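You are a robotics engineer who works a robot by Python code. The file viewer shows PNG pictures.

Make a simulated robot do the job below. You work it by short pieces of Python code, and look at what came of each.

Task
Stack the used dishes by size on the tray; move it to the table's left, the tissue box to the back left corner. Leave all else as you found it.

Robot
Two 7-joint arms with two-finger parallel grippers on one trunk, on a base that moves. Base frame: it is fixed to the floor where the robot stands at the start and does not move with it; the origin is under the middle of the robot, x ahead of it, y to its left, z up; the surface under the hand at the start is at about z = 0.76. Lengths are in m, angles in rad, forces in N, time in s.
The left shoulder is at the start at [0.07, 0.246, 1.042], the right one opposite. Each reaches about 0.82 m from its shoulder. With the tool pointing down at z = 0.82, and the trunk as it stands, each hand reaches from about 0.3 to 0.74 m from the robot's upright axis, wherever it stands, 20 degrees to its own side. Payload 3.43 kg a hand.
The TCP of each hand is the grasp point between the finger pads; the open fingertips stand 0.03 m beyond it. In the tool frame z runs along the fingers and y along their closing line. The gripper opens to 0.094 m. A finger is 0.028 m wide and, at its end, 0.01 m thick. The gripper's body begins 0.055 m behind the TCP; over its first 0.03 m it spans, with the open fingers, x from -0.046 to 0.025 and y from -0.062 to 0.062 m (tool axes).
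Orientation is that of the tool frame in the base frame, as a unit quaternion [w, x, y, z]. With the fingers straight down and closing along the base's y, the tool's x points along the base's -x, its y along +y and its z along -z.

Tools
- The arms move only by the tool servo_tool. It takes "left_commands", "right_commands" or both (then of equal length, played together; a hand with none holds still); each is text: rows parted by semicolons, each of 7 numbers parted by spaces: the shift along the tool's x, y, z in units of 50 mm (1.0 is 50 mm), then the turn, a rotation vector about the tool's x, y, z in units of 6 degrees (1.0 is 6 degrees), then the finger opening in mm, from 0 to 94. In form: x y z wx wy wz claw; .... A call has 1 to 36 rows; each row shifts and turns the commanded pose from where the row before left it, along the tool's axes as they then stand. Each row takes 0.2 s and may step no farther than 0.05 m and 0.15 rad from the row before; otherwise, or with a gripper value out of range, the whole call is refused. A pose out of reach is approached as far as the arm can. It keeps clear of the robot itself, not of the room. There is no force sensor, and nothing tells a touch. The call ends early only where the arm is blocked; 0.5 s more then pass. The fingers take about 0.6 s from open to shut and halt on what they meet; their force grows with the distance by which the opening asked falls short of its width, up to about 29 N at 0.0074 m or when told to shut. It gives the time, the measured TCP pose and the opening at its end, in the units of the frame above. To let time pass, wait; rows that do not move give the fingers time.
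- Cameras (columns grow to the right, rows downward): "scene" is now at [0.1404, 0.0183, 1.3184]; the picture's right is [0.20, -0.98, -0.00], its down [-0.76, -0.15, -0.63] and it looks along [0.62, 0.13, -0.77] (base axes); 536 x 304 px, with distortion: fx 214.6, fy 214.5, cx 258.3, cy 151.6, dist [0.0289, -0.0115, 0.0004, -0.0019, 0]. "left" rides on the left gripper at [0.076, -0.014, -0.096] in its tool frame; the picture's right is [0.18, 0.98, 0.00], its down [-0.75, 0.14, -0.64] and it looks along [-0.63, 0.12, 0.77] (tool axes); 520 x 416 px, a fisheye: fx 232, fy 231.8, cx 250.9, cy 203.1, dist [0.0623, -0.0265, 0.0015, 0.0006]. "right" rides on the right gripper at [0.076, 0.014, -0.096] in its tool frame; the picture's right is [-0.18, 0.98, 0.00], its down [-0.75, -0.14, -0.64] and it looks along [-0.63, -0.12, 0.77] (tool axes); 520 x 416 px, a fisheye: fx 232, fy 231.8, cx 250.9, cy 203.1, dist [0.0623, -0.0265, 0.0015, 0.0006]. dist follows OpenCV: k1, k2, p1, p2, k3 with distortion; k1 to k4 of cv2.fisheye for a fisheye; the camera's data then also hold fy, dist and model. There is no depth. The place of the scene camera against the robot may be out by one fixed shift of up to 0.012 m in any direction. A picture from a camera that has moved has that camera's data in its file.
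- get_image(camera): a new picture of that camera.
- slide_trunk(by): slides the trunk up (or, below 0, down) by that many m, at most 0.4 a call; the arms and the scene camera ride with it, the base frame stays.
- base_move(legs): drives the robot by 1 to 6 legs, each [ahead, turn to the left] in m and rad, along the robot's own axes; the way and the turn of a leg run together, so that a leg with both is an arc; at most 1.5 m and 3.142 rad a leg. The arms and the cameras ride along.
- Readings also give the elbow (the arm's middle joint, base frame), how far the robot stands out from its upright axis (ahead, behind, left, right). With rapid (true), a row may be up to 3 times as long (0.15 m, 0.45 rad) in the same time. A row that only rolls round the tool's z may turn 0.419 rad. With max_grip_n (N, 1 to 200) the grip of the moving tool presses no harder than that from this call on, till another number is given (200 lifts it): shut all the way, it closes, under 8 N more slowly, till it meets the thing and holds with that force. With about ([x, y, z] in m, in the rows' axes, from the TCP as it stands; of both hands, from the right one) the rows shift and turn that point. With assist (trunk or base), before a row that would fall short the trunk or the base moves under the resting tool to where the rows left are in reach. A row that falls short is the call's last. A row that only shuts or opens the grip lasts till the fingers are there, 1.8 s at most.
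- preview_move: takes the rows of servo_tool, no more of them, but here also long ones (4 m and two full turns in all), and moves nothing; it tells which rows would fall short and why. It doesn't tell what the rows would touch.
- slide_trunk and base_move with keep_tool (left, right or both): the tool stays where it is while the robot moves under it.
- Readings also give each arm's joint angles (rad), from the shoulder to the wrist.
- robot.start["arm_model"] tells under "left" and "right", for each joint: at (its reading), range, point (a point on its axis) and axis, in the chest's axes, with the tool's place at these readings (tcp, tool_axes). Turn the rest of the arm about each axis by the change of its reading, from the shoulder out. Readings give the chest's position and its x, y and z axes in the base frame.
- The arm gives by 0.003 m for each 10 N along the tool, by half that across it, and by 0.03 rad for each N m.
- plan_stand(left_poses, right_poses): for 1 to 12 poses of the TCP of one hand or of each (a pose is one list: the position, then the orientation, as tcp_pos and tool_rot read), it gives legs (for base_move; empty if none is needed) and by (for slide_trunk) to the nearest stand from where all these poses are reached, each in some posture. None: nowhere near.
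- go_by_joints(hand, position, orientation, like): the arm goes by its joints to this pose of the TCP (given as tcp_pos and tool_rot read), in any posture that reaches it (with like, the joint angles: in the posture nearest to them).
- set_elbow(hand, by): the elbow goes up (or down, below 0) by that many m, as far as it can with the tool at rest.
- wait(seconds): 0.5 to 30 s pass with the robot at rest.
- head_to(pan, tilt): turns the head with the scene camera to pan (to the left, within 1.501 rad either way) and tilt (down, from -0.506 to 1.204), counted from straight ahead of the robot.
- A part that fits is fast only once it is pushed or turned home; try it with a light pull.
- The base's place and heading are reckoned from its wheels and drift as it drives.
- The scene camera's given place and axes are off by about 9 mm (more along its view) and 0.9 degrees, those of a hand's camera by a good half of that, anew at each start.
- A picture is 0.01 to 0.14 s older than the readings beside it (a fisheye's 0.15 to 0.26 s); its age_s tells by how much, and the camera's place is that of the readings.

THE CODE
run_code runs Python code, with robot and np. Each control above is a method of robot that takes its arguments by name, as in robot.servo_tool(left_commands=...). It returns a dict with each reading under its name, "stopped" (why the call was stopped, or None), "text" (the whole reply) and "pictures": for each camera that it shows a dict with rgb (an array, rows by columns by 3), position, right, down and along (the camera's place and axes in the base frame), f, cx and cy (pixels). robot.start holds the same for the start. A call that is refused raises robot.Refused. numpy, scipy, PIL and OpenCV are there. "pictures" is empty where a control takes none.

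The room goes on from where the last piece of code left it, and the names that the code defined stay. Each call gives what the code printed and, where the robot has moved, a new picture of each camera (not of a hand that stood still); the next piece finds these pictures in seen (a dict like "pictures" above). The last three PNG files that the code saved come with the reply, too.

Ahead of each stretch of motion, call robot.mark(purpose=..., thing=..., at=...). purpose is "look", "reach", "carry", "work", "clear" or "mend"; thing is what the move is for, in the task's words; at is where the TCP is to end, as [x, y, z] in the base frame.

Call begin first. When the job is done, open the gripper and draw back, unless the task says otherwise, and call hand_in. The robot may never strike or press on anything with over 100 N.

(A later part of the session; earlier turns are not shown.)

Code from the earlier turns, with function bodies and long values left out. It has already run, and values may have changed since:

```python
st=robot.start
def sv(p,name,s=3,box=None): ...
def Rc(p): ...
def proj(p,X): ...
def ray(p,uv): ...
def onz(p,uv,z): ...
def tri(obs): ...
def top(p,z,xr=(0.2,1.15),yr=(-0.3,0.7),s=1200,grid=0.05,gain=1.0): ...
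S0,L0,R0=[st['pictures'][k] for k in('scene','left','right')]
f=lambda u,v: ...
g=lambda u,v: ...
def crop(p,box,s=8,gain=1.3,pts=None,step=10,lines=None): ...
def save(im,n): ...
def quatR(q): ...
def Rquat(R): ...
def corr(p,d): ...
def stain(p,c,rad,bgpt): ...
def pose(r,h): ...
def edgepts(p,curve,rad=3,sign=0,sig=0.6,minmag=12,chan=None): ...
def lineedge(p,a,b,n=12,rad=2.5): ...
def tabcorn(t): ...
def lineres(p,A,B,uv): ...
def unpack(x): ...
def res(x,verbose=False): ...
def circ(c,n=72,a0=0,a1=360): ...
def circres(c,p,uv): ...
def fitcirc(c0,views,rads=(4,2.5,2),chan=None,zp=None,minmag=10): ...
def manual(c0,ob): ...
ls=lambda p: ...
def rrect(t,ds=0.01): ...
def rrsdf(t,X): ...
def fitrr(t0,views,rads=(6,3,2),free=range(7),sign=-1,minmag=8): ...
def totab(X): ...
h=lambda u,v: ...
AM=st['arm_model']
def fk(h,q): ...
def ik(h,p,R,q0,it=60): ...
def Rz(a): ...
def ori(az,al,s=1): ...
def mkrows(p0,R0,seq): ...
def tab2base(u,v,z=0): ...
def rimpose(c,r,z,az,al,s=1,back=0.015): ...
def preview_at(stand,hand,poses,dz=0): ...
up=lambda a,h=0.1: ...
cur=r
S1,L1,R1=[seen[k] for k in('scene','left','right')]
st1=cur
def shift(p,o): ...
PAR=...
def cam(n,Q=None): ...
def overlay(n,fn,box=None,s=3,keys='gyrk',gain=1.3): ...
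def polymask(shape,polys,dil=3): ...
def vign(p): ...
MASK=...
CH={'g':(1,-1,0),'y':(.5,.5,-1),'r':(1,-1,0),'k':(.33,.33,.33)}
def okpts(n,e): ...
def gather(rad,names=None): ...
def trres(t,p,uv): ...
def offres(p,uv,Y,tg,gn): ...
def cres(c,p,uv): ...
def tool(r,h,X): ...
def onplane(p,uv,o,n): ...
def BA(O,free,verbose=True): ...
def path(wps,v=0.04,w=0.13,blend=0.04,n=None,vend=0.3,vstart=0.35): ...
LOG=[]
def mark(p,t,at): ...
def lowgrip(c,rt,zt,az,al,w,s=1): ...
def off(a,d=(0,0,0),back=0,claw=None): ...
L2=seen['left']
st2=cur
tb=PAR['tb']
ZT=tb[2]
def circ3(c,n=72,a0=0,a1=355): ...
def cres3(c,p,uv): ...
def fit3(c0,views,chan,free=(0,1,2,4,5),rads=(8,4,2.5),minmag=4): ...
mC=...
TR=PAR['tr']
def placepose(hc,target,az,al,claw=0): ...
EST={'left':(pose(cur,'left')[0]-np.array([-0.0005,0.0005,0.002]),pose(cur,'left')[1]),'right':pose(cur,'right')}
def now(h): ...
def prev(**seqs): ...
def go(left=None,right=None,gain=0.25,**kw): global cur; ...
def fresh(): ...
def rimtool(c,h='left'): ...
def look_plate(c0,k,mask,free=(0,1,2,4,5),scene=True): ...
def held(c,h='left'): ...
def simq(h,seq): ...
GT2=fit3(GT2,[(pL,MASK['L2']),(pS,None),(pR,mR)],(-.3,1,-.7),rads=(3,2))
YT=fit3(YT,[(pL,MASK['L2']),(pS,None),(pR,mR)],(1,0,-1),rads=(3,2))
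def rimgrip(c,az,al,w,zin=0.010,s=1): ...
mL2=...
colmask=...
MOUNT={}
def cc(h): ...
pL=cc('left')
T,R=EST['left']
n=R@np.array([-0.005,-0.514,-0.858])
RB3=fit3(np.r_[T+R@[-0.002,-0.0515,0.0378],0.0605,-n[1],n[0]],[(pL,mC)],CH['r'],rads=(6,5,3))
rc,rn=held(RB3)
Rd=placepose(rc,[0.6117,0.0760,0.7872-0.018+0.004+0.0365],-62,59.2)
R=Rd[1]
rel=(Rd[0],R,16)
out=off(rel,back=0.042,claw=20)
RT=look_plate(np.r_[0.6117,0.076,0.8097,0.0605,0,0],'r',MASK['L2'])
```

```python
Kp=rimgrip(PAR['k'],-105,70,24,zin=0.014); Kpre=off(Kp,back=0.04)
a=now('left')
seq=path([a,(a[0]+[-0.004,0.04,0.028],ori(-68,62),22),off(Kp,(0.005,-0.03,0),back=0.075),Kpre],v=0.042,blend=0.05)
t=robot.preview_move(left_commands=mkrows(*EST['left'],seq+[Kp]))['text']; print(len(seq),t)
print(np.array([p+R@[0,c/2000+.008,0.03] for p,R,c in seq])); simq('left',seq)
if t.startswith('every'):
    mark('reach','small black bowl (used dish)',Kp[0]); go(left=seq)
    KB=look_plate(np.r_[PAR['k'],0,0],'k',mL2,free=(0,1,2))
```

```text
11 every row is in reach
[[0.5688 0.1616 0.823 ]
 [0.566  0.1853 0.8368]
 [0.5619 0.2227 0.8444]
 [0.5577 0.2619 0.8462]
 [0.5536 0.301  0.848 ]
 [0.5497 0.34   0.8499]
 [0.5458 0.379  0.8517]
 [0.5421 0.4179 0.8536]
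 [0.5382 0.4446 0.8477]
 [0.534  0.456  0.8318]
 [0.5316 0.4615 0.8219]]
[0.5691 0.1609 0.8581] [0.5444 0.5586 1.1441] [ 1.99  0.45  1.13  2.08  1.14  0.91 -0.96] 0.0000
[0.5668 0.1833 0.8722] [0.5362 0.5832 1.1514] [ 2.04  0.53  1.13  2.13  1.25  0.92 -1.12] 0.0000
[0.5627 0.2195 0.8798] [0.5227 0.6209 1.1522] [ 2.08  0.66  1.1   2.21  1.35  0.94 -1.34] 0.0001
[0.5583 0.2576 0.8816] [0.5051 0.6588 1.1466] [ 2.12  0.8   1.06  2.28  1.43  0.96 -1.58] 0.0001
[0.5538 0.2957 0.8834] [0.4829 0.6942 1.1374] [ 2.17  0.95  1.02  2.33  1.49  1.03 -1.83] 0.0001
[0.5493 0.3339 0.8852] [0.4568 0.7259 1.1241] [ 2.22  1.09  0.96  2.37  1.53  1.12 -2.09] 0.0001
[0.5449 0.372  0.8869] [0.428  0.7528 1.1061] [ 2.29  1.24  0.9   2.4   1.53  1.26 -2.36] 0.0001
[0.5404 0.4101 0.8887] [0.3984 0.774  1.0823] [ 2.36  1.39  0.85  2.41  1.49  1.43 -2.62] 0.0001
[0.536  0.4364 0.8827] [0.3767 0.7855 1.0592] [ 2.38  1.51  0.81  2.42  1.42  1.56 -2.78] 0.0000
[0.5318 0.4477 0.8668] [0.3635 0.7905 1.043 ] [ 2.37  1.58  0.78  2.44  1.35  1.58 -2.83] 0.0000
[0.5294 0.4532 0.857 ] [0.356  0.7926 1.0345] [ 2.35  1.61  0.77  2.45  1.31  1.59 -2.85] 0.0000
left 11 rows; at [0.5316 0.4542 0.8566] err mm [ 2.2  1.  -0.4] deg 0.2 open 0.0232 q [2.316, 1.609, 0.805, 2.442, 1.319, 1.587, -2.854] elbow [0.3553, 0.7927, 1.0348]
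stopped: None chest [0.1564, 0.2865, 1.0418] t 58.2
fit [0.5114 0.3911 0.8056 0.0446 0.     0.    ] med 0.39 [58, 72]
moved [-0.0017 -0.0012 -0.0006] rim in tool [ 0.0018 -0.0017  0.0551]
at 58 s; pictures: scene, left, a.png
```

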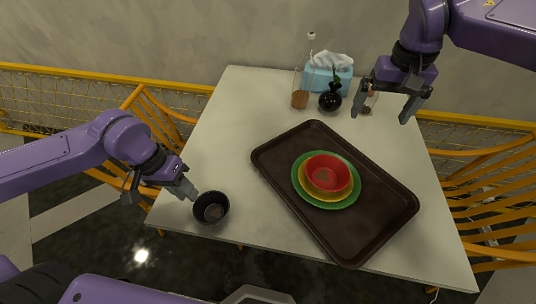

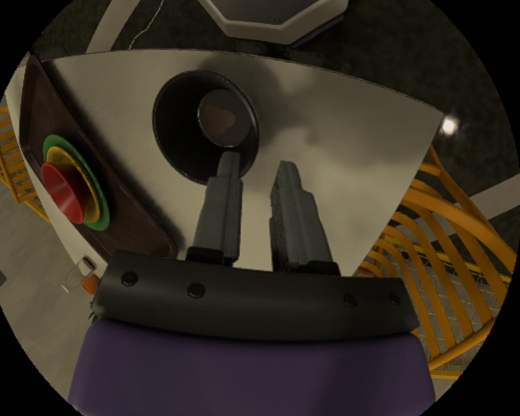

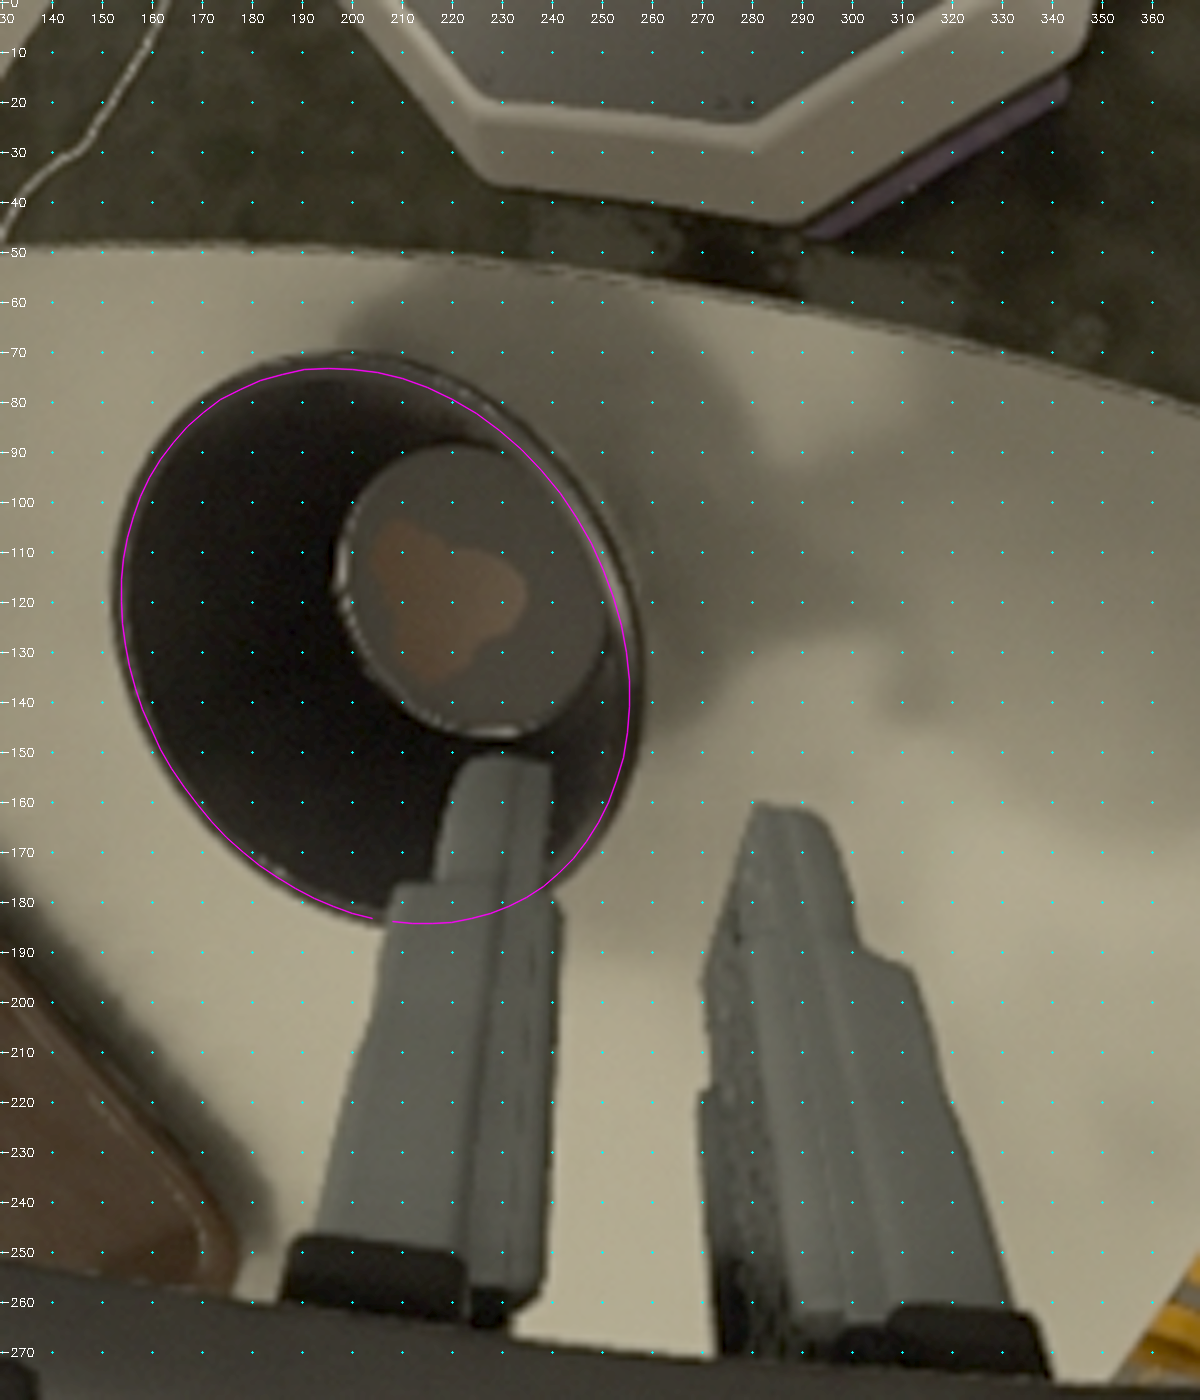

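```python
T,R,_=now('left'); Kp=(T+R@[0.001,-0.001,0.0405],R,23)
mark('reach','small black bowl (used dish)',Kp[0])
go(left=path([now('left'),Kp],v=0.018)+[(Kp[0],R,12),(Kp[0],R,0),(Kp[0],R,0)])
assert 0.002<cur['left_opening']<0.009
KB2=look_plate(KB,'k',mC,scene=False); kc,kn=held(KB2); print(kc,kn,np.degrees(np.arctan2(-kn[2],-kn[1])))
```

```text
left 8 rows; at [0.5261 0.4378 0.8213] err mm [ 1.  -1.6  2.1] deg 0.2 open 0.0061 q [2.246, 1.534, 0.728, 2.447, 1.3, 1.401, -2.749] elbow [0.3709, 0.7886, 1.0438]
stopped: None chest [0.1562, 0.2864, 1.0418] t 60.5
fit [0.5156 0.3882 0.8035 0.0446 0.0175 0.0225] med 0.08 [49]
moved [ 0.0042 -0.0029 -0.0021] rim in tool [-0.0006 -0.0014  0.0171]
[-0.0038 -0.043   0.0329] [-0.0268 -0.3529 -0.9353] 69.32648489081024
at 61 s; pictures: scene, left, a.png
```

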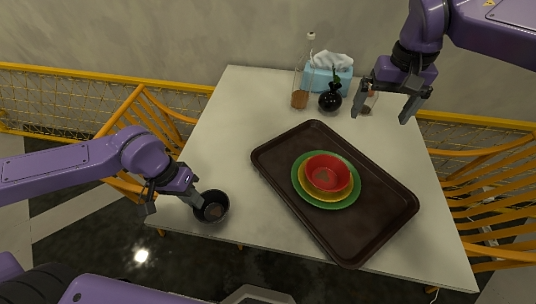

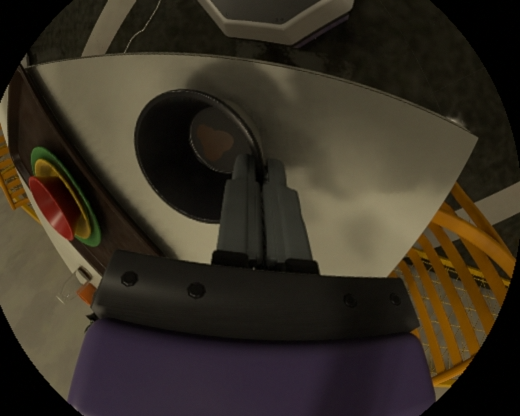

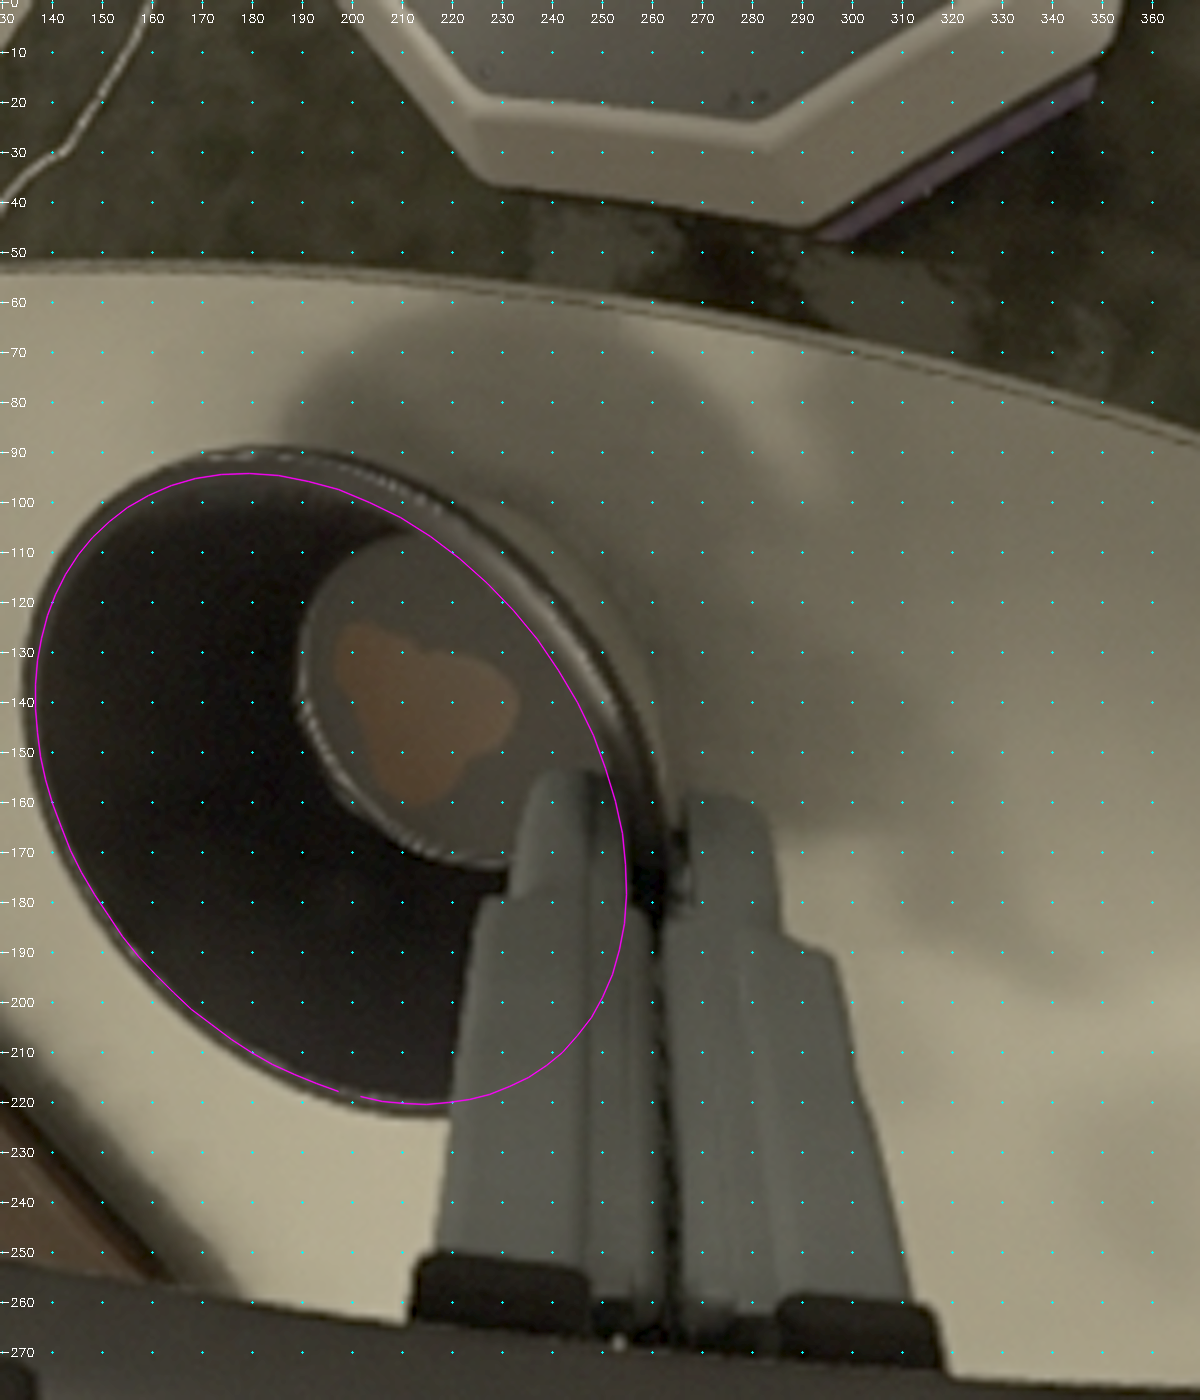

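```python
kc=np.array([-0.0025,-0.042,0.031])
a=now('left'); hgt=a[0][2]-ZT
Kd=placepose(kc,[RT[0],RT[1]-0.0005,0.82],-62,69.5); Kd[0][2]=0.7763+hgt
above=off(Kd,(0,0,0.032))
seq=path([a,(a[0]+[0.012,-0.01,0.06],ori(-102,70),0),(Kd[0]+[-0.004,0.025,0.066],ori(-64,69.5),0),above],v=0.038,blend=0.04)
t=robot.preview_move(left_commands=mkrows(*EST['left'],seq+[Kd]))['text']; print(len(seq),t,hgt)
print(np.array([p+R@kc-[0,0,0.044] for p,R,c in seq]))
if t.startswith('every'):
    mark('carry','small black bowl (used dish)',Kd[0]); go(left=seq)
    T,R=EST['left']; n=R@kn
    KB3=look_plate(np.r_[T+R@kc,0.0446,-n[1],n[0]],'k',mC,scene=False); print(held(KB3))
    pL=cc('left'); Rv=fit3(RT,[(pL,mC)],CH['r'],free=(0,1,2),rads=(4,2.5))
    save(crop(pL,(100,0,400,280),4,1.6,lines=[proj(pL,circ3(Rv)),proj(pL,circ3(KB3))]),'a.png')
```

```text
13 every row is in reach 0.057672339639561976
[[0.5178 0.3878 0.7734]
 [0.5239 0.3831 0.7979]
 [0.5332 0.3641 0.8196]
 [0.5431 0.3297 0.8245]
 [0.5532 0.2935 0.8272]
 [0.5633 0.2577 0.8298]
 [0.5734 0.2222 0.8324]
 [0.5833 0.1871 0.8351]
 [0.5932 0.1523 0.8377]
 [0.6029 0.1179 0.8402]
 [0.609  0.0949 0.8316]
 [0.6118 0.083  0.8165]
 [0.6132 0.0767 0.8076]]
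left 13 rows; at [0.5859 0.119  0.8661] err mm [-1.6 -0.9  0.1] deg 0.5 open 0.0061 q [2.002, 0.229, 1.164, 1.791, 1.436, 1.061, -1.215] elbow [0.5434, 0.4979, 1.1535]
stopped: None chest [0.156, 0.2871, 1.043] t 63.6
fit [0.6149 0.0753 0.8477 0.0446 0.0009 0.0593] med 0.13 [35]
moved [ 0.0021 -0.0012 -0.004 ] rim in tool [ 0.0015 -0.0016  0.0185]
(array([-0.0038, -0.0425,  0.0354]), array([-0.05  , -0.3761, -0.9252]))
fit [ 0.6134  0.0765  0.8075  0.0605 -0.0023 -0.0074] med 0.13 [27]
at 64 s; pictures: scene, left, a.png
```

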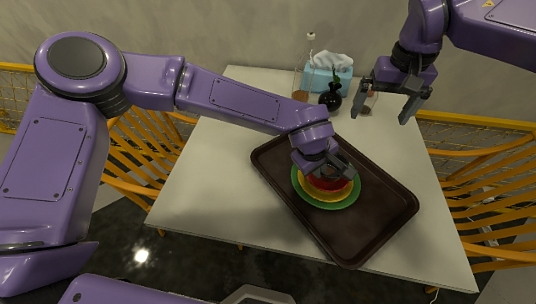

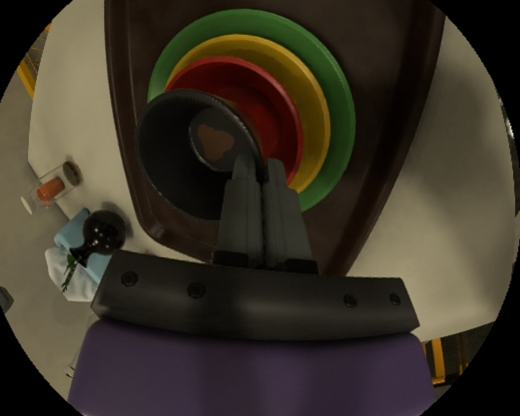

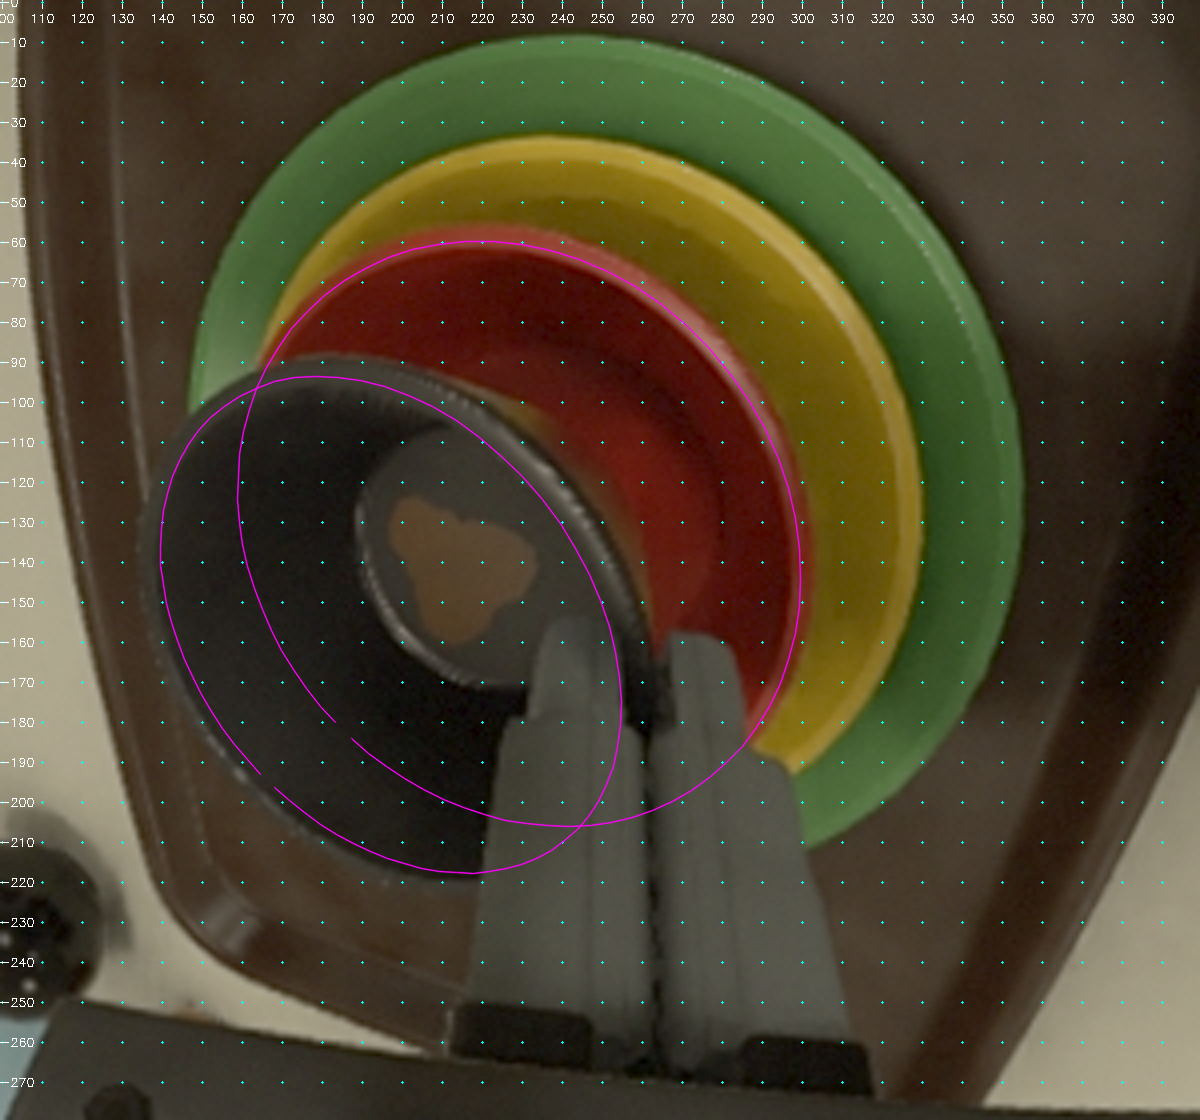

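```python
LK=cc('left')
Kd[0][2]-=0.0005
mark('carry','small black bowl (used dish)',Kd[0])
go(left=path([now('left'),Kd],v=0.013,vend=0.2))
R=Kd[1]; rel=(Kd[0]-R[:,1]*0.0012,R,14); out=off(rel,back=0.034,claw=16)
mark('clear','small black bowl (used dish)',out[0])
go(left=[(Kd[0]-R[:,1]*0.0006,R,10),rel,rel]+path([rel,out],v=0.018,vend=0.8))
fresh(); pL,pS,pR=cc('left'),cc('scene'),cc('right')
save(crop(pL,(80,0,480,290),4,2.0),'a.png'); save(crop(pR,(90,0,460,200),4,2.0),'b.png')
```

```text
left 6 rows; at [0.5868 0.1208 0.8356] err mm [-0.7  0.9  2.1] deg 0.7 open 0.0061 q [1.96, 0.208, 1.117, 1.794, 1.365, 1.005, -1.138] elbow [0.55, 0.4893, 1.1402]
stopped: None chest [0.1534, 0.2883, 1.0428] t 65.1
left 7 rows; at [0.5811 0.1298 0.8651] err mm [-1.3  0.4 -0.6] deg 0.2 open 0.016 q [2.012, 0.258, 1.154, 1.841, 1.414, 1.052, -1.185] elbow [0.5451, 0.5026, 1.1557]
stopped: None chest [0.1538, 0.288, 1.0427] t 67.2
at 67 s; pictures: scene, left, a.png, b.png
```

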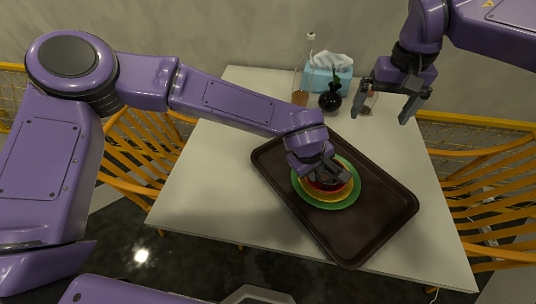

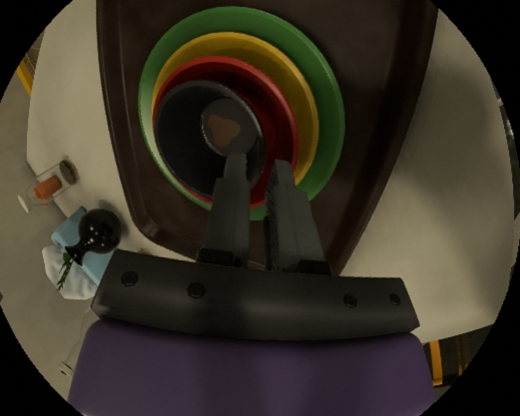

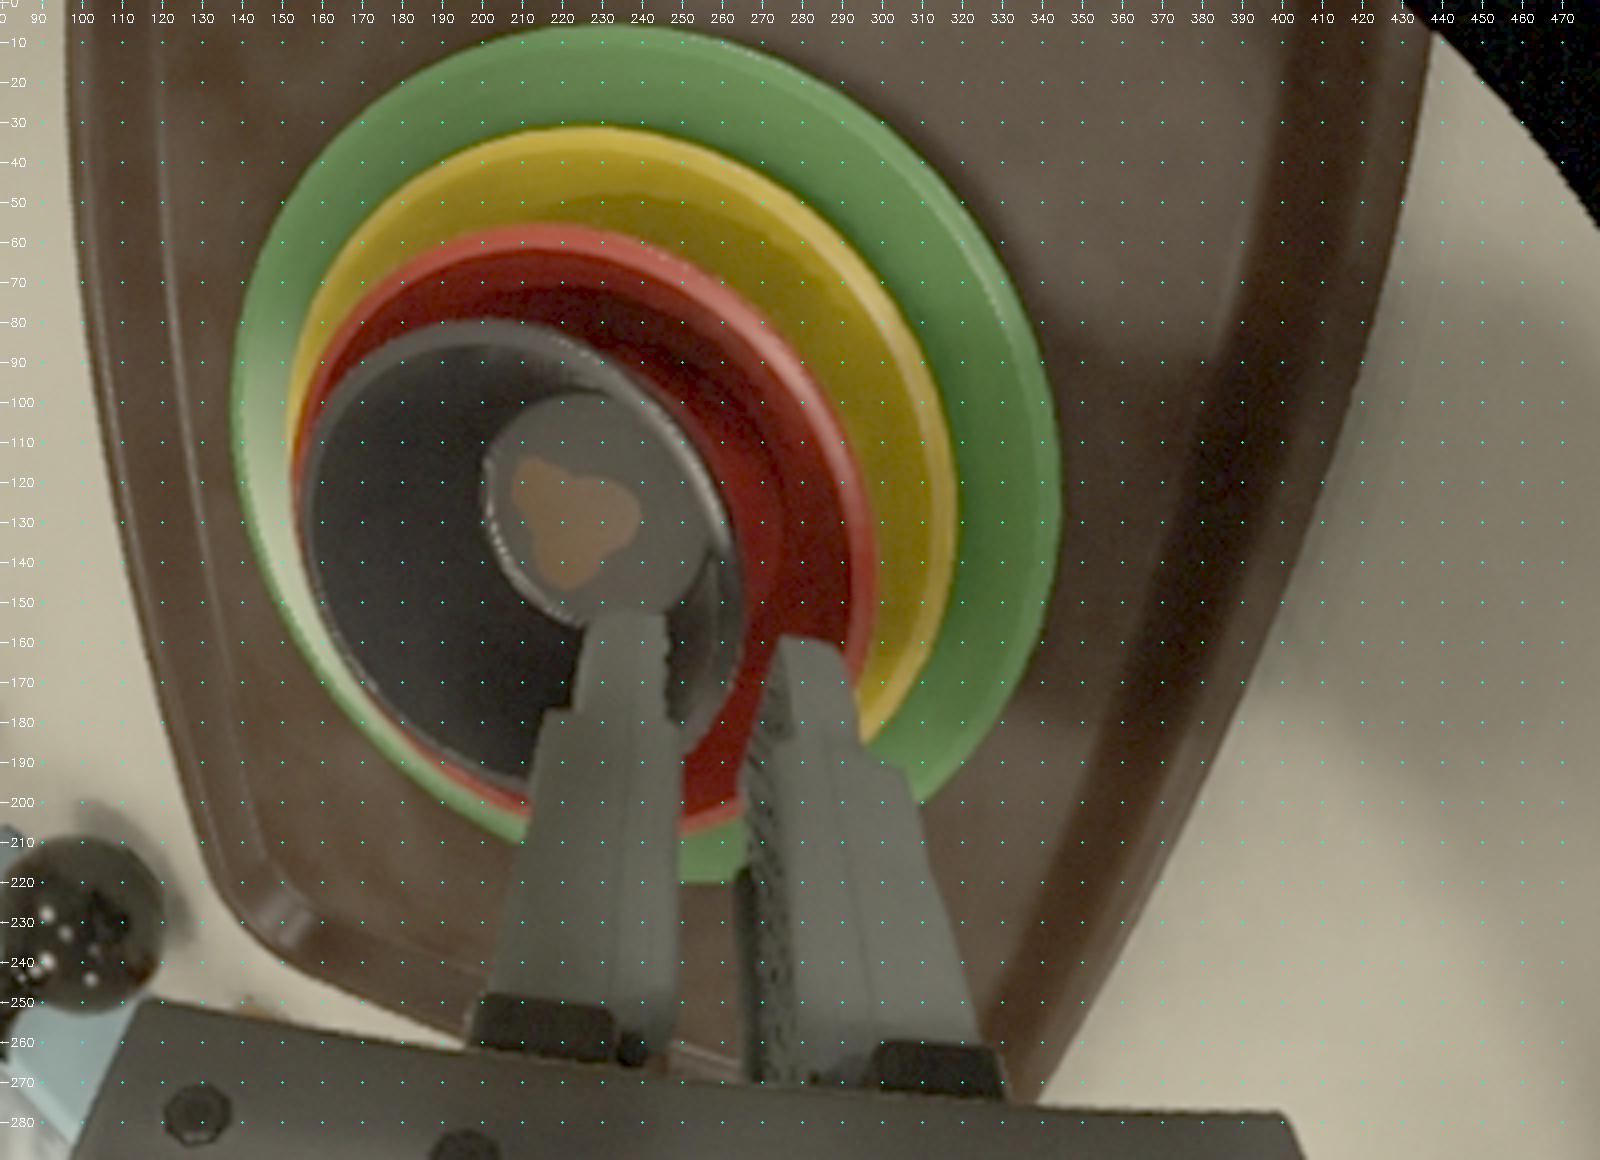

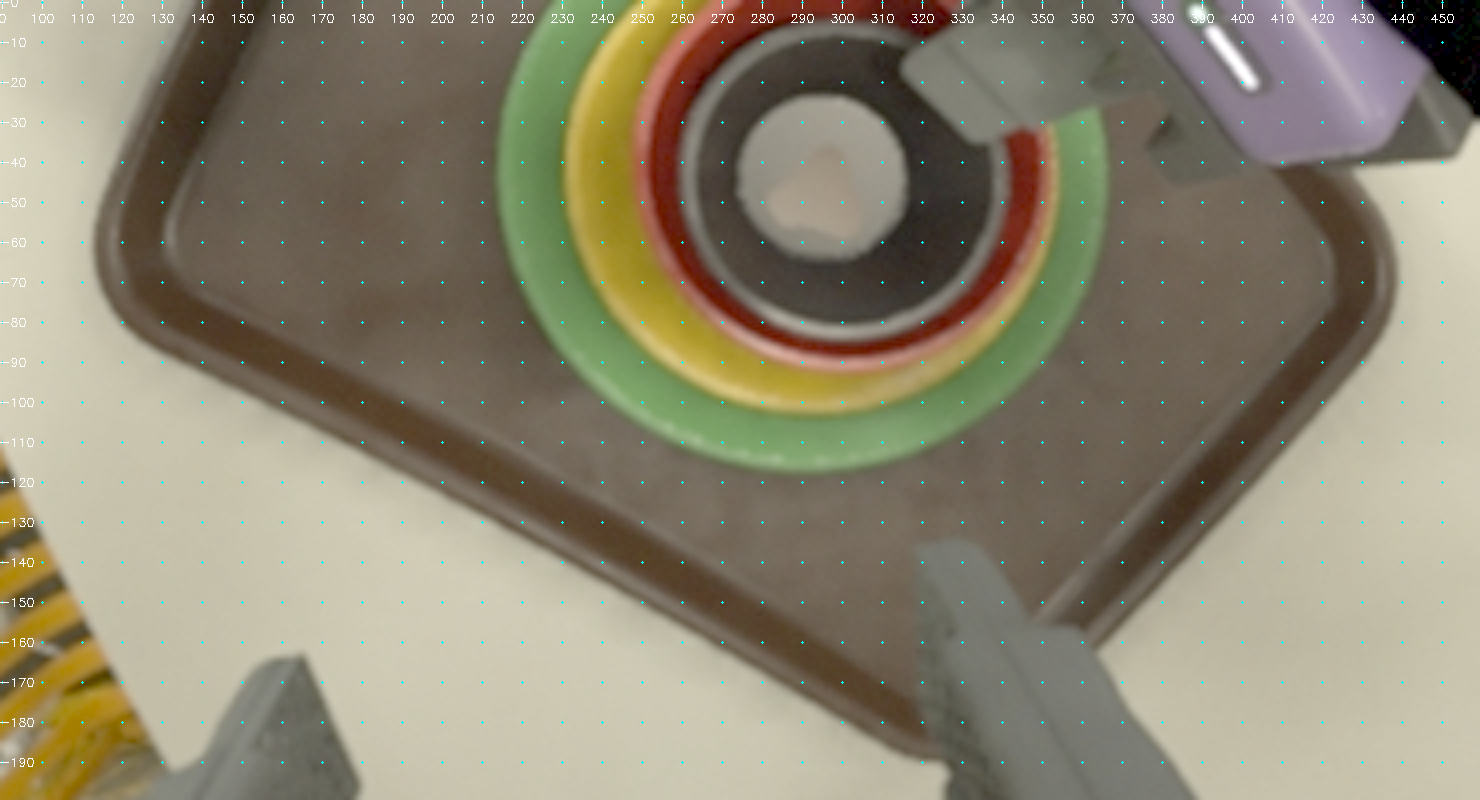

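```python
TR2=fitrr(TR,[pL,pR,pS],(3,2),free=(0,1,3))[0]; print(TR2,TR)
ex=np.array([np.cos(TR2[3]),np.sin(TR2[3]),0]); ey=np.array([-ex[1],ex[0],0])
def prof(p,uv):
    r=ray(p,uv)[0]; o=p['position']-[TR2[0],TR2[1],ZT]
    s=np.sign((onz(p,uv,ZT+.01)[0]-[TR2[0],TR2[1],0])@ey)
    return np.array([s*o@ey,o[2]]),np.array([s*r@ey,r[2]])
def meet(L):
    A=np.zeros((2,2));b=np.zeros(2)
    for o,d in L:
        d=d/np.linalg.norm(d); M=np.eye(2)-np.outer(d,d); A+=M; b+=M@o
    return np.linalg.solve(A,b)
print('floor edge',meet([prof(pL,(380,100)),prof(pL,(127,100)),prof(pR,(250,131))]))
print('wall top',meet([prof(pL,(404,100)),prof(pL,(108.5,100)),prof(pR,(250,143.5))]))
print('outer',meet([prof(pL,(419,100)),prof(pL,(102.5,100)),prof(pR,(250,148))]))
print('stack offset in tray',(np.r_[0.6128,0.076,0]-[TR2[0],TR2[1],0])@np.c_[ex,ey])
print('ring',totab(onz(cam('L1'),[(98.5,170),(87,183.5),(95,179)],ZT)))
```

```text
[0.6164 0.0673 0.7797 0.6047 0.2078 0.1513 0.0418] [0.6161 0.0703 0.7797 0.6    0.2078 0.1513 0.0418]
floor edge [ 0.1309 -0.0012]
wall top [0.1433 0.0169]
outer [0.1508 0.0201]
stack offset in tray [0.002  0.0093]
ring [[ 0.4209 -0.363 ]
 [ 0.4569 -0.3996]
 [ 0.443  -0.3765]]
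at 67 s; pictures: none, as the robot has not moved
```

```python
TRc=np.array([0.6163,0.0685]); TYAW=np.degrees(0.603)
def traygrip(c,yaw,side,w,back=0,dz=0,al=65,dx=0.001):
    az=yaw-90 if side=='left' else yaw+90; R=ori(az,al); a=np.radians(az); e=np.array([np.cos(np.radians(yaw)),np.sin(np.radians(yaw)),0])
    p=np.array([c[0]-0.1545*np.cos(a),c[1]-0.1545*np.sin(a),ZT+0.033+dz])+dx*e
    return p-back*R[:,2],R,w
TFc=tab2base(0.262,-0.178)[:2]; TFyaw=np.degrees(tb[3])
def tray_traj(c0,y0,c1,y1,lift=0.025,v=0.022):
    Z=lambda c,y,z:(np.r_[c,z],Rz(np.radians(y)),0)
    mid=lambda f:(c0+(c1-c0)*f,y0+(y1-y0)*f)
    return path([Z(c0,y0,0),Z(*mid(0.0),lift),Z(*mid(1.0),lift),Z(c1,y1,0)],v=v,w=0.06,blend=0.015)
tt=tray_traj(TRc,TYAW,TFc,TFyaw); print(len(tt))
yawof=lambda R:np.degrees(np.arctan2(R[1,0],R[0,0]))
for p,R,_ in tt[::2]:
    t_=np.r_[p[:2],0,np.radians(yawof(R)),TR[4:]]; print(p,'bottle %.3f vase %.3f'%tuple(rrsdf(t_,np.array([[0.962,0.108,0],[0.933,-0.004,0]]))-[0.033,0.045]))
def pathn(wps,n,**k): return path(wps,n=n,**k)
Lg=traygrip(TRc,TYAW,'left',28,back=0.04); Rg=traygrip(TRc,TYAW,'right',28,back=0.04)
aL,aR=now('left'),now('right')
wR=[aR,off(Rg,back=0.06,claw=34),Rg]
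sR=path(wR,v=0.04,w=0.145,blend=0.04)
sL=path([aL,off(Lg,(0,0,0.02),back=0.02),Lg],v=0.04,blend=0.03,n=len(sR))
print(len(sR))
for h_,s_ in(('left',sL),('right',sR)):
    full=s_[1::2]+[traygrip(TRc,TYAW,h_,28)]+[traygrip(p[:2],yawof(R),h_,0,dz=p[2]) for p,R,_ in tt[1::2]]
    print(h_,robot.preview_move(**{h_+'_commands':mkrows(*EST[h_],full)})['text']); simq(h_,full)
```

```text
19
[0.6163 0.0685 0.0072] bottle 0.076 vase 0.054
[0.622 0.085 0.025] bottle 0.069 vase 0.053
[0.6357 0.1241 0.025 ] bottle 0.055 vase 0.055
[0.6493 0.1632 0.025 ] bottle 0.045 vase 0.062
[0.6629 0.2024 0.025 ] bottle 0.041 vase 0.073
[0.6765 0.2415 0.025 ] bottle 0.042 vase 0.087
[0.6902 0.2806 0.025 ] bottle 0.049 vase 0.104
[0.7038 0.3197 0.025 ] bottle 0.060 vase 0.123
[0.7134 0.3475 0.0171] bottle 0.072 vase 0.139
[0.7136 0.3479 0.    ] bottle 0.072 vase 0.139
20
left every row is in reach
[0.5767 0.1365 0.8659] [0.541  0.5116 1.1579] [ 2.03  0.28  1.15  1.88  1.4   1.05 -1.15] 0.0001
[0.5665 0.15   0.8665] [0.5386 0.5243 1.1628] [ 2.05  0.32  1.14  1.96  1.36  1.03 -1.08] 0.0000
[0.5562 0.1634 0.8671] [0.5358 0.5367 1.1672] [ 2.07  0.36  1.13  2.04  1.32  1.02 -1.  ] 0.0000
[0.546  0.1768 0.8676] [0.5326 0.549  1.1711] [ 2.1   0.4   1.12  2.11  1.28  1.02 -0.93] 0.0000
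[0.5357 0.1902 0.8682] [0.529  0.5611 1.1744] [ 2.12  0.44  1.11  2.19  1.24  1.02 -0.87] 0.0000
[0.5255 0.2035 0.8687] [0.5251 0.573  1.1772] [ 2.14  0.48  1.1   2.26  1.2   1.02 -0.8 ] 0.0000
[0.5187 0.2124 0.8646] [0.5236 0.5794 1.177 ] [ 2.15  0.5   1.08  2.31  1.15  1.01 -0.75] 0.0000
[0.5172 0.2141 0.853 ] [0.5265 0.5769 1.1726] [ 2.13  0.49  1.06  2.32  1.1   1.   -0.7 ] 0.0000
[0.519  0.2115 0.8383] [0.5316 0.5696 1.1658] [ 2.1   0.47  1.04  2.3   1.05  0.98 -0.67] 0.0000
[0.5199 0.2102 0.8313] [0.5339 0.5662 1.1623] [ 2.08  0.46  1.03  2.29  1.03  0.98 -0.65] 0.0001
[0.5295 0.1963 0.795 ] [0.546  0.5428 1.1413] [ 1.99  0.38  0.99  2.21  0.93  0.94 -0.59] 0.0000
[0.5307 0.1983 0.8151] [0.5405 0.5515 1.1529] [ 2.04  0.41  1.01  2.22  1.    0.95 -0.64] 0.0000
[0.5557 0.2406 0.82  ] [0.5267 0.6052 1.1542] [ 2.09  0.59  0.92  2.26  1.11  0.85 -0.91] 0.0002
[0.585  0.2871 0.82  ] [0.5058 0.6547 1.1482] [ 2.15  0.77  0.82  2.25  1.29  0.78 -1.31] 0.0000
[0.6151 0.3318 0.82  ] [0.4843 0.6925 1.1354] [ 2.19  0.92  0.74  2.19  1.49  0.79 -1.77] 0.0000
[0.6456 0.3745 0.82  ] [0.4678 0.7168 1.1201] [ 2.19  1.03  0.72  2.09  1.65  0.88 -2.21] 0.0000
[0.6765 0.4154 0.82  ] [0.46   0.7277 1.1093] [ 2.17  1.09  0.73  1.94  1.77  1.   -2.6 ] 0.0000
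[0.7075 0.4543 0.82  ] [0.4617 0.7278 1.1038] [ 2.13  1.09  0.74  1.77  1.86  1.13 -2.95] 0.0000
[0.7381 0.4911 0.8198] [0.4508 0.7451 1.05  ] [ 1.69  1.23  1.3   1.72  1.5   1.37 -2.97] 0.0450
[0.7451 0.4992 0.8012] [0.4532 0.7433 1.045 ] [ 1.65  1.22  1.3   1.71  1.48  1.33 -2.97] 0.0561
right every row is in reach
[ 0.6558 -0.0102  0.9988] [ 0.3492 -0.1301  1.205 ] [ 2.3   0.51  0.91  1.41  1.67  1.81 -2.91] 0.0000
[ 0.6654 -0.0212  0.9838] [ 0.3646 -0.1204  1.1965] [ 2.25  0.46  0.88  1.3   1.68  1.87 -2.73] 0.0000
[ 0.675  -0.0321  0.9689] [ 0.3799 -0.1114  1.1847] [ 2.19  0.42  0.84  1.18  1.71  1.92 -2.55] 0.0000
[ 0.6847 -0.043   0.954 ] [ 0.3947 -0.103   1.1696] [ 2.12  0.37  0.81  1.05  1.74  1.98 -2.38] 0.0000
[ 0.6943 -0.0539  0.939 ] [ 0.4087 -0.095   1.1511] [ 2.04  0.33  0.78  0.9   1.77  2.05 -2.22] 0.0000
[ 0.7039 -0.0649  0.9241] [ 0.4216 -0.0867  1.129 ] [ 1.96  0.29  0.76  0.74  1.8   2.12 -2.06] 0.0001
[ 0.7135 -0.0758  0.9092] [ 0.4338 -0.0763  1.1022] [ 1.86  0.25  0.74  0.55  1.83  2.2  -1.91] 0.0002
[ 0.7232 -0.0867  0.8942] [ 0.4492 -0.0504  1.0544] [ 1.69  0.14  0.68  0.19  1.81  2.39 -1.87] 0.0013
[ 0.7224 -0.0839  0.862 ] [ 0.4516 -0.0407  1.0241] [ 1.59  0.11  0.69  0.07  1.84  2.38 -1.74] 0.0008
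[ 0.7143 -0.0721  0.8313] [ 0.4515 -0.0355  1.009 ] [ 1.53  0.09  0.72  0.06  1.86  2.31 -1.69] 0.0092
[ 0.7047 -0.0582  0.795 ] [ 0.4503 -0.0293  0.9916] [ 1.47  0.08  0.75  0.06  1.89  2.23 -1.64] 0.0173
[ 0.7047 -0.057   0.8151] [ 0.4517 -0.0295  1.0007] [ 1.5   0.07  0.73  0.06  1.88  2.28 -1.66] 0.0196
[ 0.7037 -0.0306  0.82  ] [ 0.454  -0.0196  1.0025] [ 1.51  0.04  0.76  0.06  1.91  2.26 -1.51] 0.0309
[0.7018 0.001  0.82  ] [ 0.4583 -0.0014  1.0161] [ 1.48  0.01  1.58  0.06  1.14  2.23 -1.33] 0.0441
[0.699  0.0344 0.82  ] [0.4596 0.0128 1.0154] [ 1.48 -0.04  1.58  0.06  1.2   2.17 -1.14] 0.0575
[0.6958 0.0696 0.82  ] [0.4602 0.0295 1.0152] [ 1.47 -0.1   1.58  0.06  1.26  2.1  -0.95] 0.0705
[0.6922 0.1068 0.82  ] [0.4598 0.0486 1.0153] [ 1.47 -0.16  1.58  0.06  1.31  2.02 -0.74] 0.0824
[0.6885 0.1459 0.82  ] [0.4579 0.0699 1.0158] [ 1.47 -0.24  1.58  0.06  1.35  1.93 -0.53] 0.0923
[0.6849 0.1867 0.8198] [0.454  0.0931 1.0167] [ 1.47 -0.32  1.58  0.06  1.37  1.84 -0.3 ] 0.0992
[0.6841 0.1963 0.8012] [0.4517 0.0991 1.0077] [ 1.43 -0.34  1.59  0.06  1.37  1.77 -0.24] 0.0985
at 67 s; pictures: scene
```

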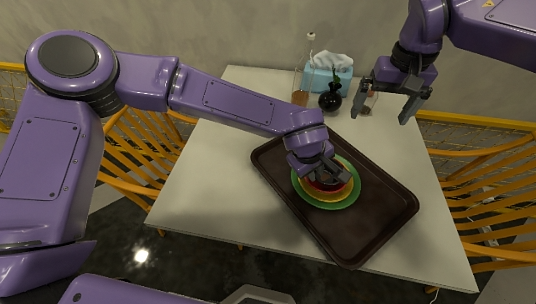

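```python
Cp=np.array(cur['chest position']); CR=np.array(cur['chest axes']).T
def family(h,ps,n=60,Cp=Cp,CR=CR,seed=0):
    rng=np.random.default_rng(seed); lo,hi=np.array(AM[h]['range']).T; out=[]
    for i in range(n):
        q0=rng.uniform(lo,hi); q0[:4]=np.array([1.9,0.6,0.9,1.5])+rng.normal(0,0.5,4)
        q,e=ik(h,CR.T@(ps[0]-Cp),CR.T@ps[1],np.clip(q0,lo,hi),100)
        if e<1e-3: out.append(np.r_[CR@fk(h,q)[2][3]+Cp,q])
    out=np.array(out); return out[np.argsort(out[:,2])] if len(out) else out
f_=family('left',traygrip(TFc,TFyaw,'left',0),80); print(np.round(f_[f_[:,8]>0],2))
f_=family('right',traygrip(TRc,TYAW,'right',0),80); print(np.round(f_[f_[:,8]>0],2))
f_=family('right',traygrip(TFc,TFyaw,'right',0),60); print(np.round(f_[f_[:,8]>0],2))
for h_,p in(('left',traygrip(TFc,TFyaw-10,'left',0)),('left',traygrip(TFc,TFyaw-20,'left',0))):
    full=sL[1::2]+[traygrip(TRc,TYAW,h_,28)]+[traygrip(p_[:2],yawof(R),h_,0,dz=p_[2]) for p_,R,_ in tt[1::2]]+[p]
    print(robot.preview_move(left_commands=mkrows(*EST[h_],full))['text'])
```

```text
[[ 0.46  0.71  0.93  0.75  0.99  2.49  1.5   0.93  1.92  2.85]
 [ 0.46  0.71  0.94  0.77  1.    2.46  1.5   0.96  1.9   2.86]
 [ 0.46  0.71  0.94  0.78  1.01  2.45  1.5   0.97  1.89  2.86]
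 [ 0.46  0.72  0.95  0.84  1.04  2.34  1.5   1.06  1.83  2.89]
 [ 0.46  0.73  0.98  1.07  1.12  2.02  1.5   1.26  1.68  2.94]
 [ 0.48  0.71  1.1   2.05  1.    0.69  1.5   2.03  1.22  2.91]
 [ 0.48  0.71  1.1   2.05  1.    0.68  1.5   2.03  1.22  2.91]
 [ 0.53  0.38  1.1   1.84 -0.36 -0.99  1.5  -2.22  1.81  1.52]
 [ 0.53  0.39  1.11  1.89 -0.33 -0.93  1.5  -2.25  1.75  1.56]
 [ 0.49  0.68  1.14  2.21  0.83  0.37  1.5   2.37  1.09  2.78]
 [ 0.5   0.67  1.15  2.24  0.76  0.28  1.5   2.5   1.06  2.72]
 [ 0.5   0.66  1.15  2.24  0.76  0.28  1.5   2.5   1.06  2.71]
 [ 0.5   0.66  1.15  2.24  0.76  0.27  1.5   2.51  1.06  2.71]
 [ 0.5   0.66  1.16  2.25  0.75  0.26  1.5   2.52  1.06  2.71]
 [ 0.5   0.66  1.16  2.25  0.74  0.25  1.5   2.54  1.06  2.7 ]
 [ 0.5   0.66  1.16  2.26  0.73  0.23  1.5   2.57  1.05  2.68]
 [ 0.53  0.44  1.16  2.08 -0.14 -0.64  1.5  -2.42  1.47  1.74]
 [ 0.5   0.65  1.16  2.26  0.71  0.21  1.5   2.6   1.05  2.66]
 [ 0.53  0.44  1.17  2.1  -0.11 -0.6   1.5  -2.46  1.43  1.77]
 [ 0.5   0.64  1.17  2.27  0.66  0.16  1.5   2.69  1.03  2.61]
 [ 0.53  0.45  1.17  2.11 -0.1  -0.58  1.5  -2.47  1.41  1.78]
 [ 0.53  0.45  1.17  2.12 -0.08 -0.56  1.5  -2.49  1.39  1.8 ]
 [ 0.5   0.63  1.18  2.28  0.6   0.09  1.5   2.81  1.03  2.54]
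 [ 0.5   0.63  1.18  2.28  0.59  0.08  1.5   2.82  1.03  2.53]
 [ 0.51  0.63  1.18  2.28  0.59  0.08  1.5   2.83  1.03  2.53]
 [ 0.53  0.46  1.18  2.15 -0.03 -0.51  1.5  -2.54  1.34  1.84]
 [ 0.51  0.63  1.18  2.28  0.58  0.08  1.5   2.83  1.03  2.53]
 [ 0.52  0.5   1.19  2.21  0.1  -0.37  1.5  -2.7   1.22  1.98]
 [ 0.52  0.5   1.19  2.21  0.11 -0.36  1.5  -2.71  1.21  1.99]
 [ 0.52  0.53  1.2   2.24  0.2  -0.27  1.5  -2.83  1.14  2.09]]
[[ 0.45  0.02  0.95  1.19 -0.23 -2.31  0.71 -1.9   2.83 -2.32]
 [ 0.42 -0.11  0.97  1.23  0.38  2.18  0.72  0.5   2.36 -1.4 ]
 [ 0.42 -0.11  0.99  1.33  0.42  1.88  0.72  0.87  2.2  -1.29]
 [ 0.42 -0.12  0.99  1.37  0.43  1.76  0.72  1.    2.15 -1.27]
 [ 0.42 -0.12  1.    1.38  0.43  1.75  0.72  1.02  2.14 -1.26]
 [ 0.42 -0.12  1.01  1.46  0.44  1.55  0.72  1.24  2.05 -1.23]
 [ 0.46  0.04  1.01  1.47 -0.33 -1.52  0.72 -2.28  2.34 -2.06]
 [ 0.42 -0.12  1.01  1.48  0.44  1.49  0.72  1.3   2.03 -1.22]
 [ 0.46  0.04  1.02  1.49 -0.33 -1.46  0.72 -2.31  2.31 -2.04]
 [ 0.42 -0.12  1.02  1.51  0.43  1.4   0.72  1.39  1.99 -1.21]
 [ 0.42 -0.12  1.03  1.54  0.43  1.32  0.72  1.48  1.96 -1.21]
 [ 0.46  0.03  1.03  1.56 -0.32 -1.27  0.72 -2.42  2.21 -1.98]
 [ 0.42 -0.12  1.03  1.57  0.42  1.23  0.72  1.58  1.93 -1.21]
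 [ 0.42 -0.11  1.04  1.59  0.41  1.18  0.72  1.63  1.92 -1.21]
 [ 0.46  0.03  1.04  1.6  -0.3  -1.14  0.72 -2.5   2.14 -1.93]
 [ 0.42 -0.11  1.04  1.62  0.4   1.09  0.72  1.72  1.88 -1.21]
 [ 0.42 -0.11  1.04  1.63  0.4   1.07  0.72  1.74  1.88 -1.21]
 [ 0.46  0.03  1.05  1.65 -0.28 -1.01  0.72 -2.58  2.08 -1.89]
 [ 0.43 -0.11  1.05  1.67  0.37  0.95  0.72  1.86  1.84 -1.22]
 [ 0.43 -0.11  1.05  1.67  0.37  0.94  0.72  1.88  1.84 -1.22]
 [ 0.43 -0.11  1.05  1.68  0.37  0.92  0.72  1.9   1.84 -1.23]
 [ 0.46  0.02  1.05  1.68 -0.26 -0.92  0.72 -2.64  2.04 -1.85]
 [ 0.43 -0.1   1.06  1.69  0.36  0.89  0.72  1.94  1.83 -1.23]
 [ 0.43 -0.1   1.06  1.7   0.35  0.85  0.72  1.97  1.82 -1.24]
 [ 0.43 -0.1   1.06  1.7   0.35  0.83  0.72  1.99  1.81 -1.24]
 [ 0.46  0.02  1.06  1.7  -0.24 -0.84  0.72 -2.69  2.01 -1.83]
 [ 0.46  0.01  1.06  1.72 -0.22 -0.77  0.72 -2.74  1.98 -1.8 ]
 [ 0.46  0.01  1.07  1.73 -0.21 -0.72  0.72 -2.78  1.96 -1.78]
 [ 0.43 -0.1   1.07  1.74  0.31  0.7   0.72  2.13  1.79 -1.26]
 [ 0.46  0.01  1.07  1.73 -0.21 -0.72  0.72 -2.78  1.95 -1.78]
 [ 0.43 -0.09  1.07  1.75  0.3   0.66  0.72  2.17  1.78 -1.27]
 [ 0.46  0.01  1.07  1.75 -0.19 -0.66  0.72 -2.83  1.93 -1.75]
 [ 0.44 -0.08  1.08  1.79  0.23  0.44  0.72  2.41  1.75 -1.33]
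 [ 0.44 -0.08  1.08  1.8   0.22  0.41  0.72  2.44  1.74 -1.34]
 [ 0.44 -0.07  1.08  1.81  0.18  0.31  0.72  2.54  1.74 -1.37]]
[[ 0.38 -0.01  0.85  0.75  0.05  2.53  1.43  0.09  2.14  0.02]
 [ 0.39 -0.05  0.88  0.89  0.21  2.29  1.43  0.47  1.92  0.26]
 [ 0.42 -0.11  0.97  1.31  0.39  1.71  1.43  1.16  1.42  0.56]
 [ 0.42 -0.11  1.    1.41  0.4   1.58  1.43  1.3   1.33  0.59]
 [ 0.43 -0.11  1.03  1.54  0.39  1.41  1.43  1.49  1.2   0.61]
 [ 0.43 -0.11  1.03  1.56  0.38  1.37  1.43  1.53  1.18  0.61]
 [ 0.43 -0.1   1.05  1.61  0.37  1.3   1.43  1.61  1.13  0.61]
 [ 0.43 -0.1   1.05  1.64  0.37  1.27  1.43  1.65  1.1   0.61]
 [ 0.43 -0.1   1.06  1.67  0.36  1.23  1.43  1.7   1.07  0.61]
 [ 0.43 -0.09  1.08  1.74  0.33  1.13  1.43  1.82  1.01  0.59]
 [ 0.43 -0.09  1.08  1.75  0.33  1.12  1.43  1.84  1.    0.59]
 [ 0.43 -0.09  1.08  1.75  0.33  1.12  1.43  1.84  1.    0.59]
 [ 0.43 -0.08  1.09  1.81  0.29  1.03  1.43  1.96  0.94  0.56]
 [ 0.43 -0.08  1.1   1.83  0.28  1.    1.43  2.    0.92  0.55]
 [ 0.43 -0.08  1.1   1.83  0.28  1.    1.43  2.01  0.92  0.55]
 [ 0.43 -0.08  1.1   1.83  0.28  1.    1.43  2.01  0.92  0.55]
 [ 0.43 -0.07  1.11  1.89  0.24  0.92  1.43  2.14  0.87  0.51]
 [ 0.43 -0.07  1.12  1.89  0.24  0.91  1.43  2.15  0.86  0.5 ]
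 [ 0.43 -0.06  1.13  1.94  0.2   0.83  1.43  2.28  0.82  0.45]
 [ 0.43 -0.06  1.13  1.96  0.18  0.81  1.43  2.33  0.81  0.43]
 [ 0.43 -0.05  1.14  1.97  0.17  0.79  1.43  2.37  0.8   0.41]
 [ 0.43 -0.01  1.17  2.09  0.02  0.57  1.43  2.82  0.73  0.17]
 [ 0.42  0.09  1.19  2.25 -0.37  0.17  1.43 -2.59  0.87 -0.42]
 [ 0.42  0.06  1.19  2.22 -0.26  0.28  1.43 -2.8   0.79 -0.27]
 [ 0.42  0.09  1.19  2.24 -0.35  0.18  1.43 -2.62  0.86 -0.4 ]
 [ 0.42  0.09  1.19  2.24 -0.36  0.18  1.43 -2.61  0.86 -0.4 ]
 [ 0.42  0.09  1.19  2.24 -0.35  0.18  1.43 -2.62  0.86 -0.4 ]
 [ 0.42  0.08  1.19  2.24 -0.34  0.2   1.43 -2.65  0.84 -0.38]
 [ 0.42  0.08  1.19  2.24 -0.33  0.21  1.43 -2.67  0.84 -0.36]
 [ 0.42  0.08  1.19  2.24 -0.34  0.2   1.43 -2.65  0.85 -0.38]
 [ 0.42  0.08  1.19  2.23 -0.31  0.22  1.43 -2.69  0.83 -0.35]]
every row is in reach
every row is in reach
at 67 s; pictures: scene
```

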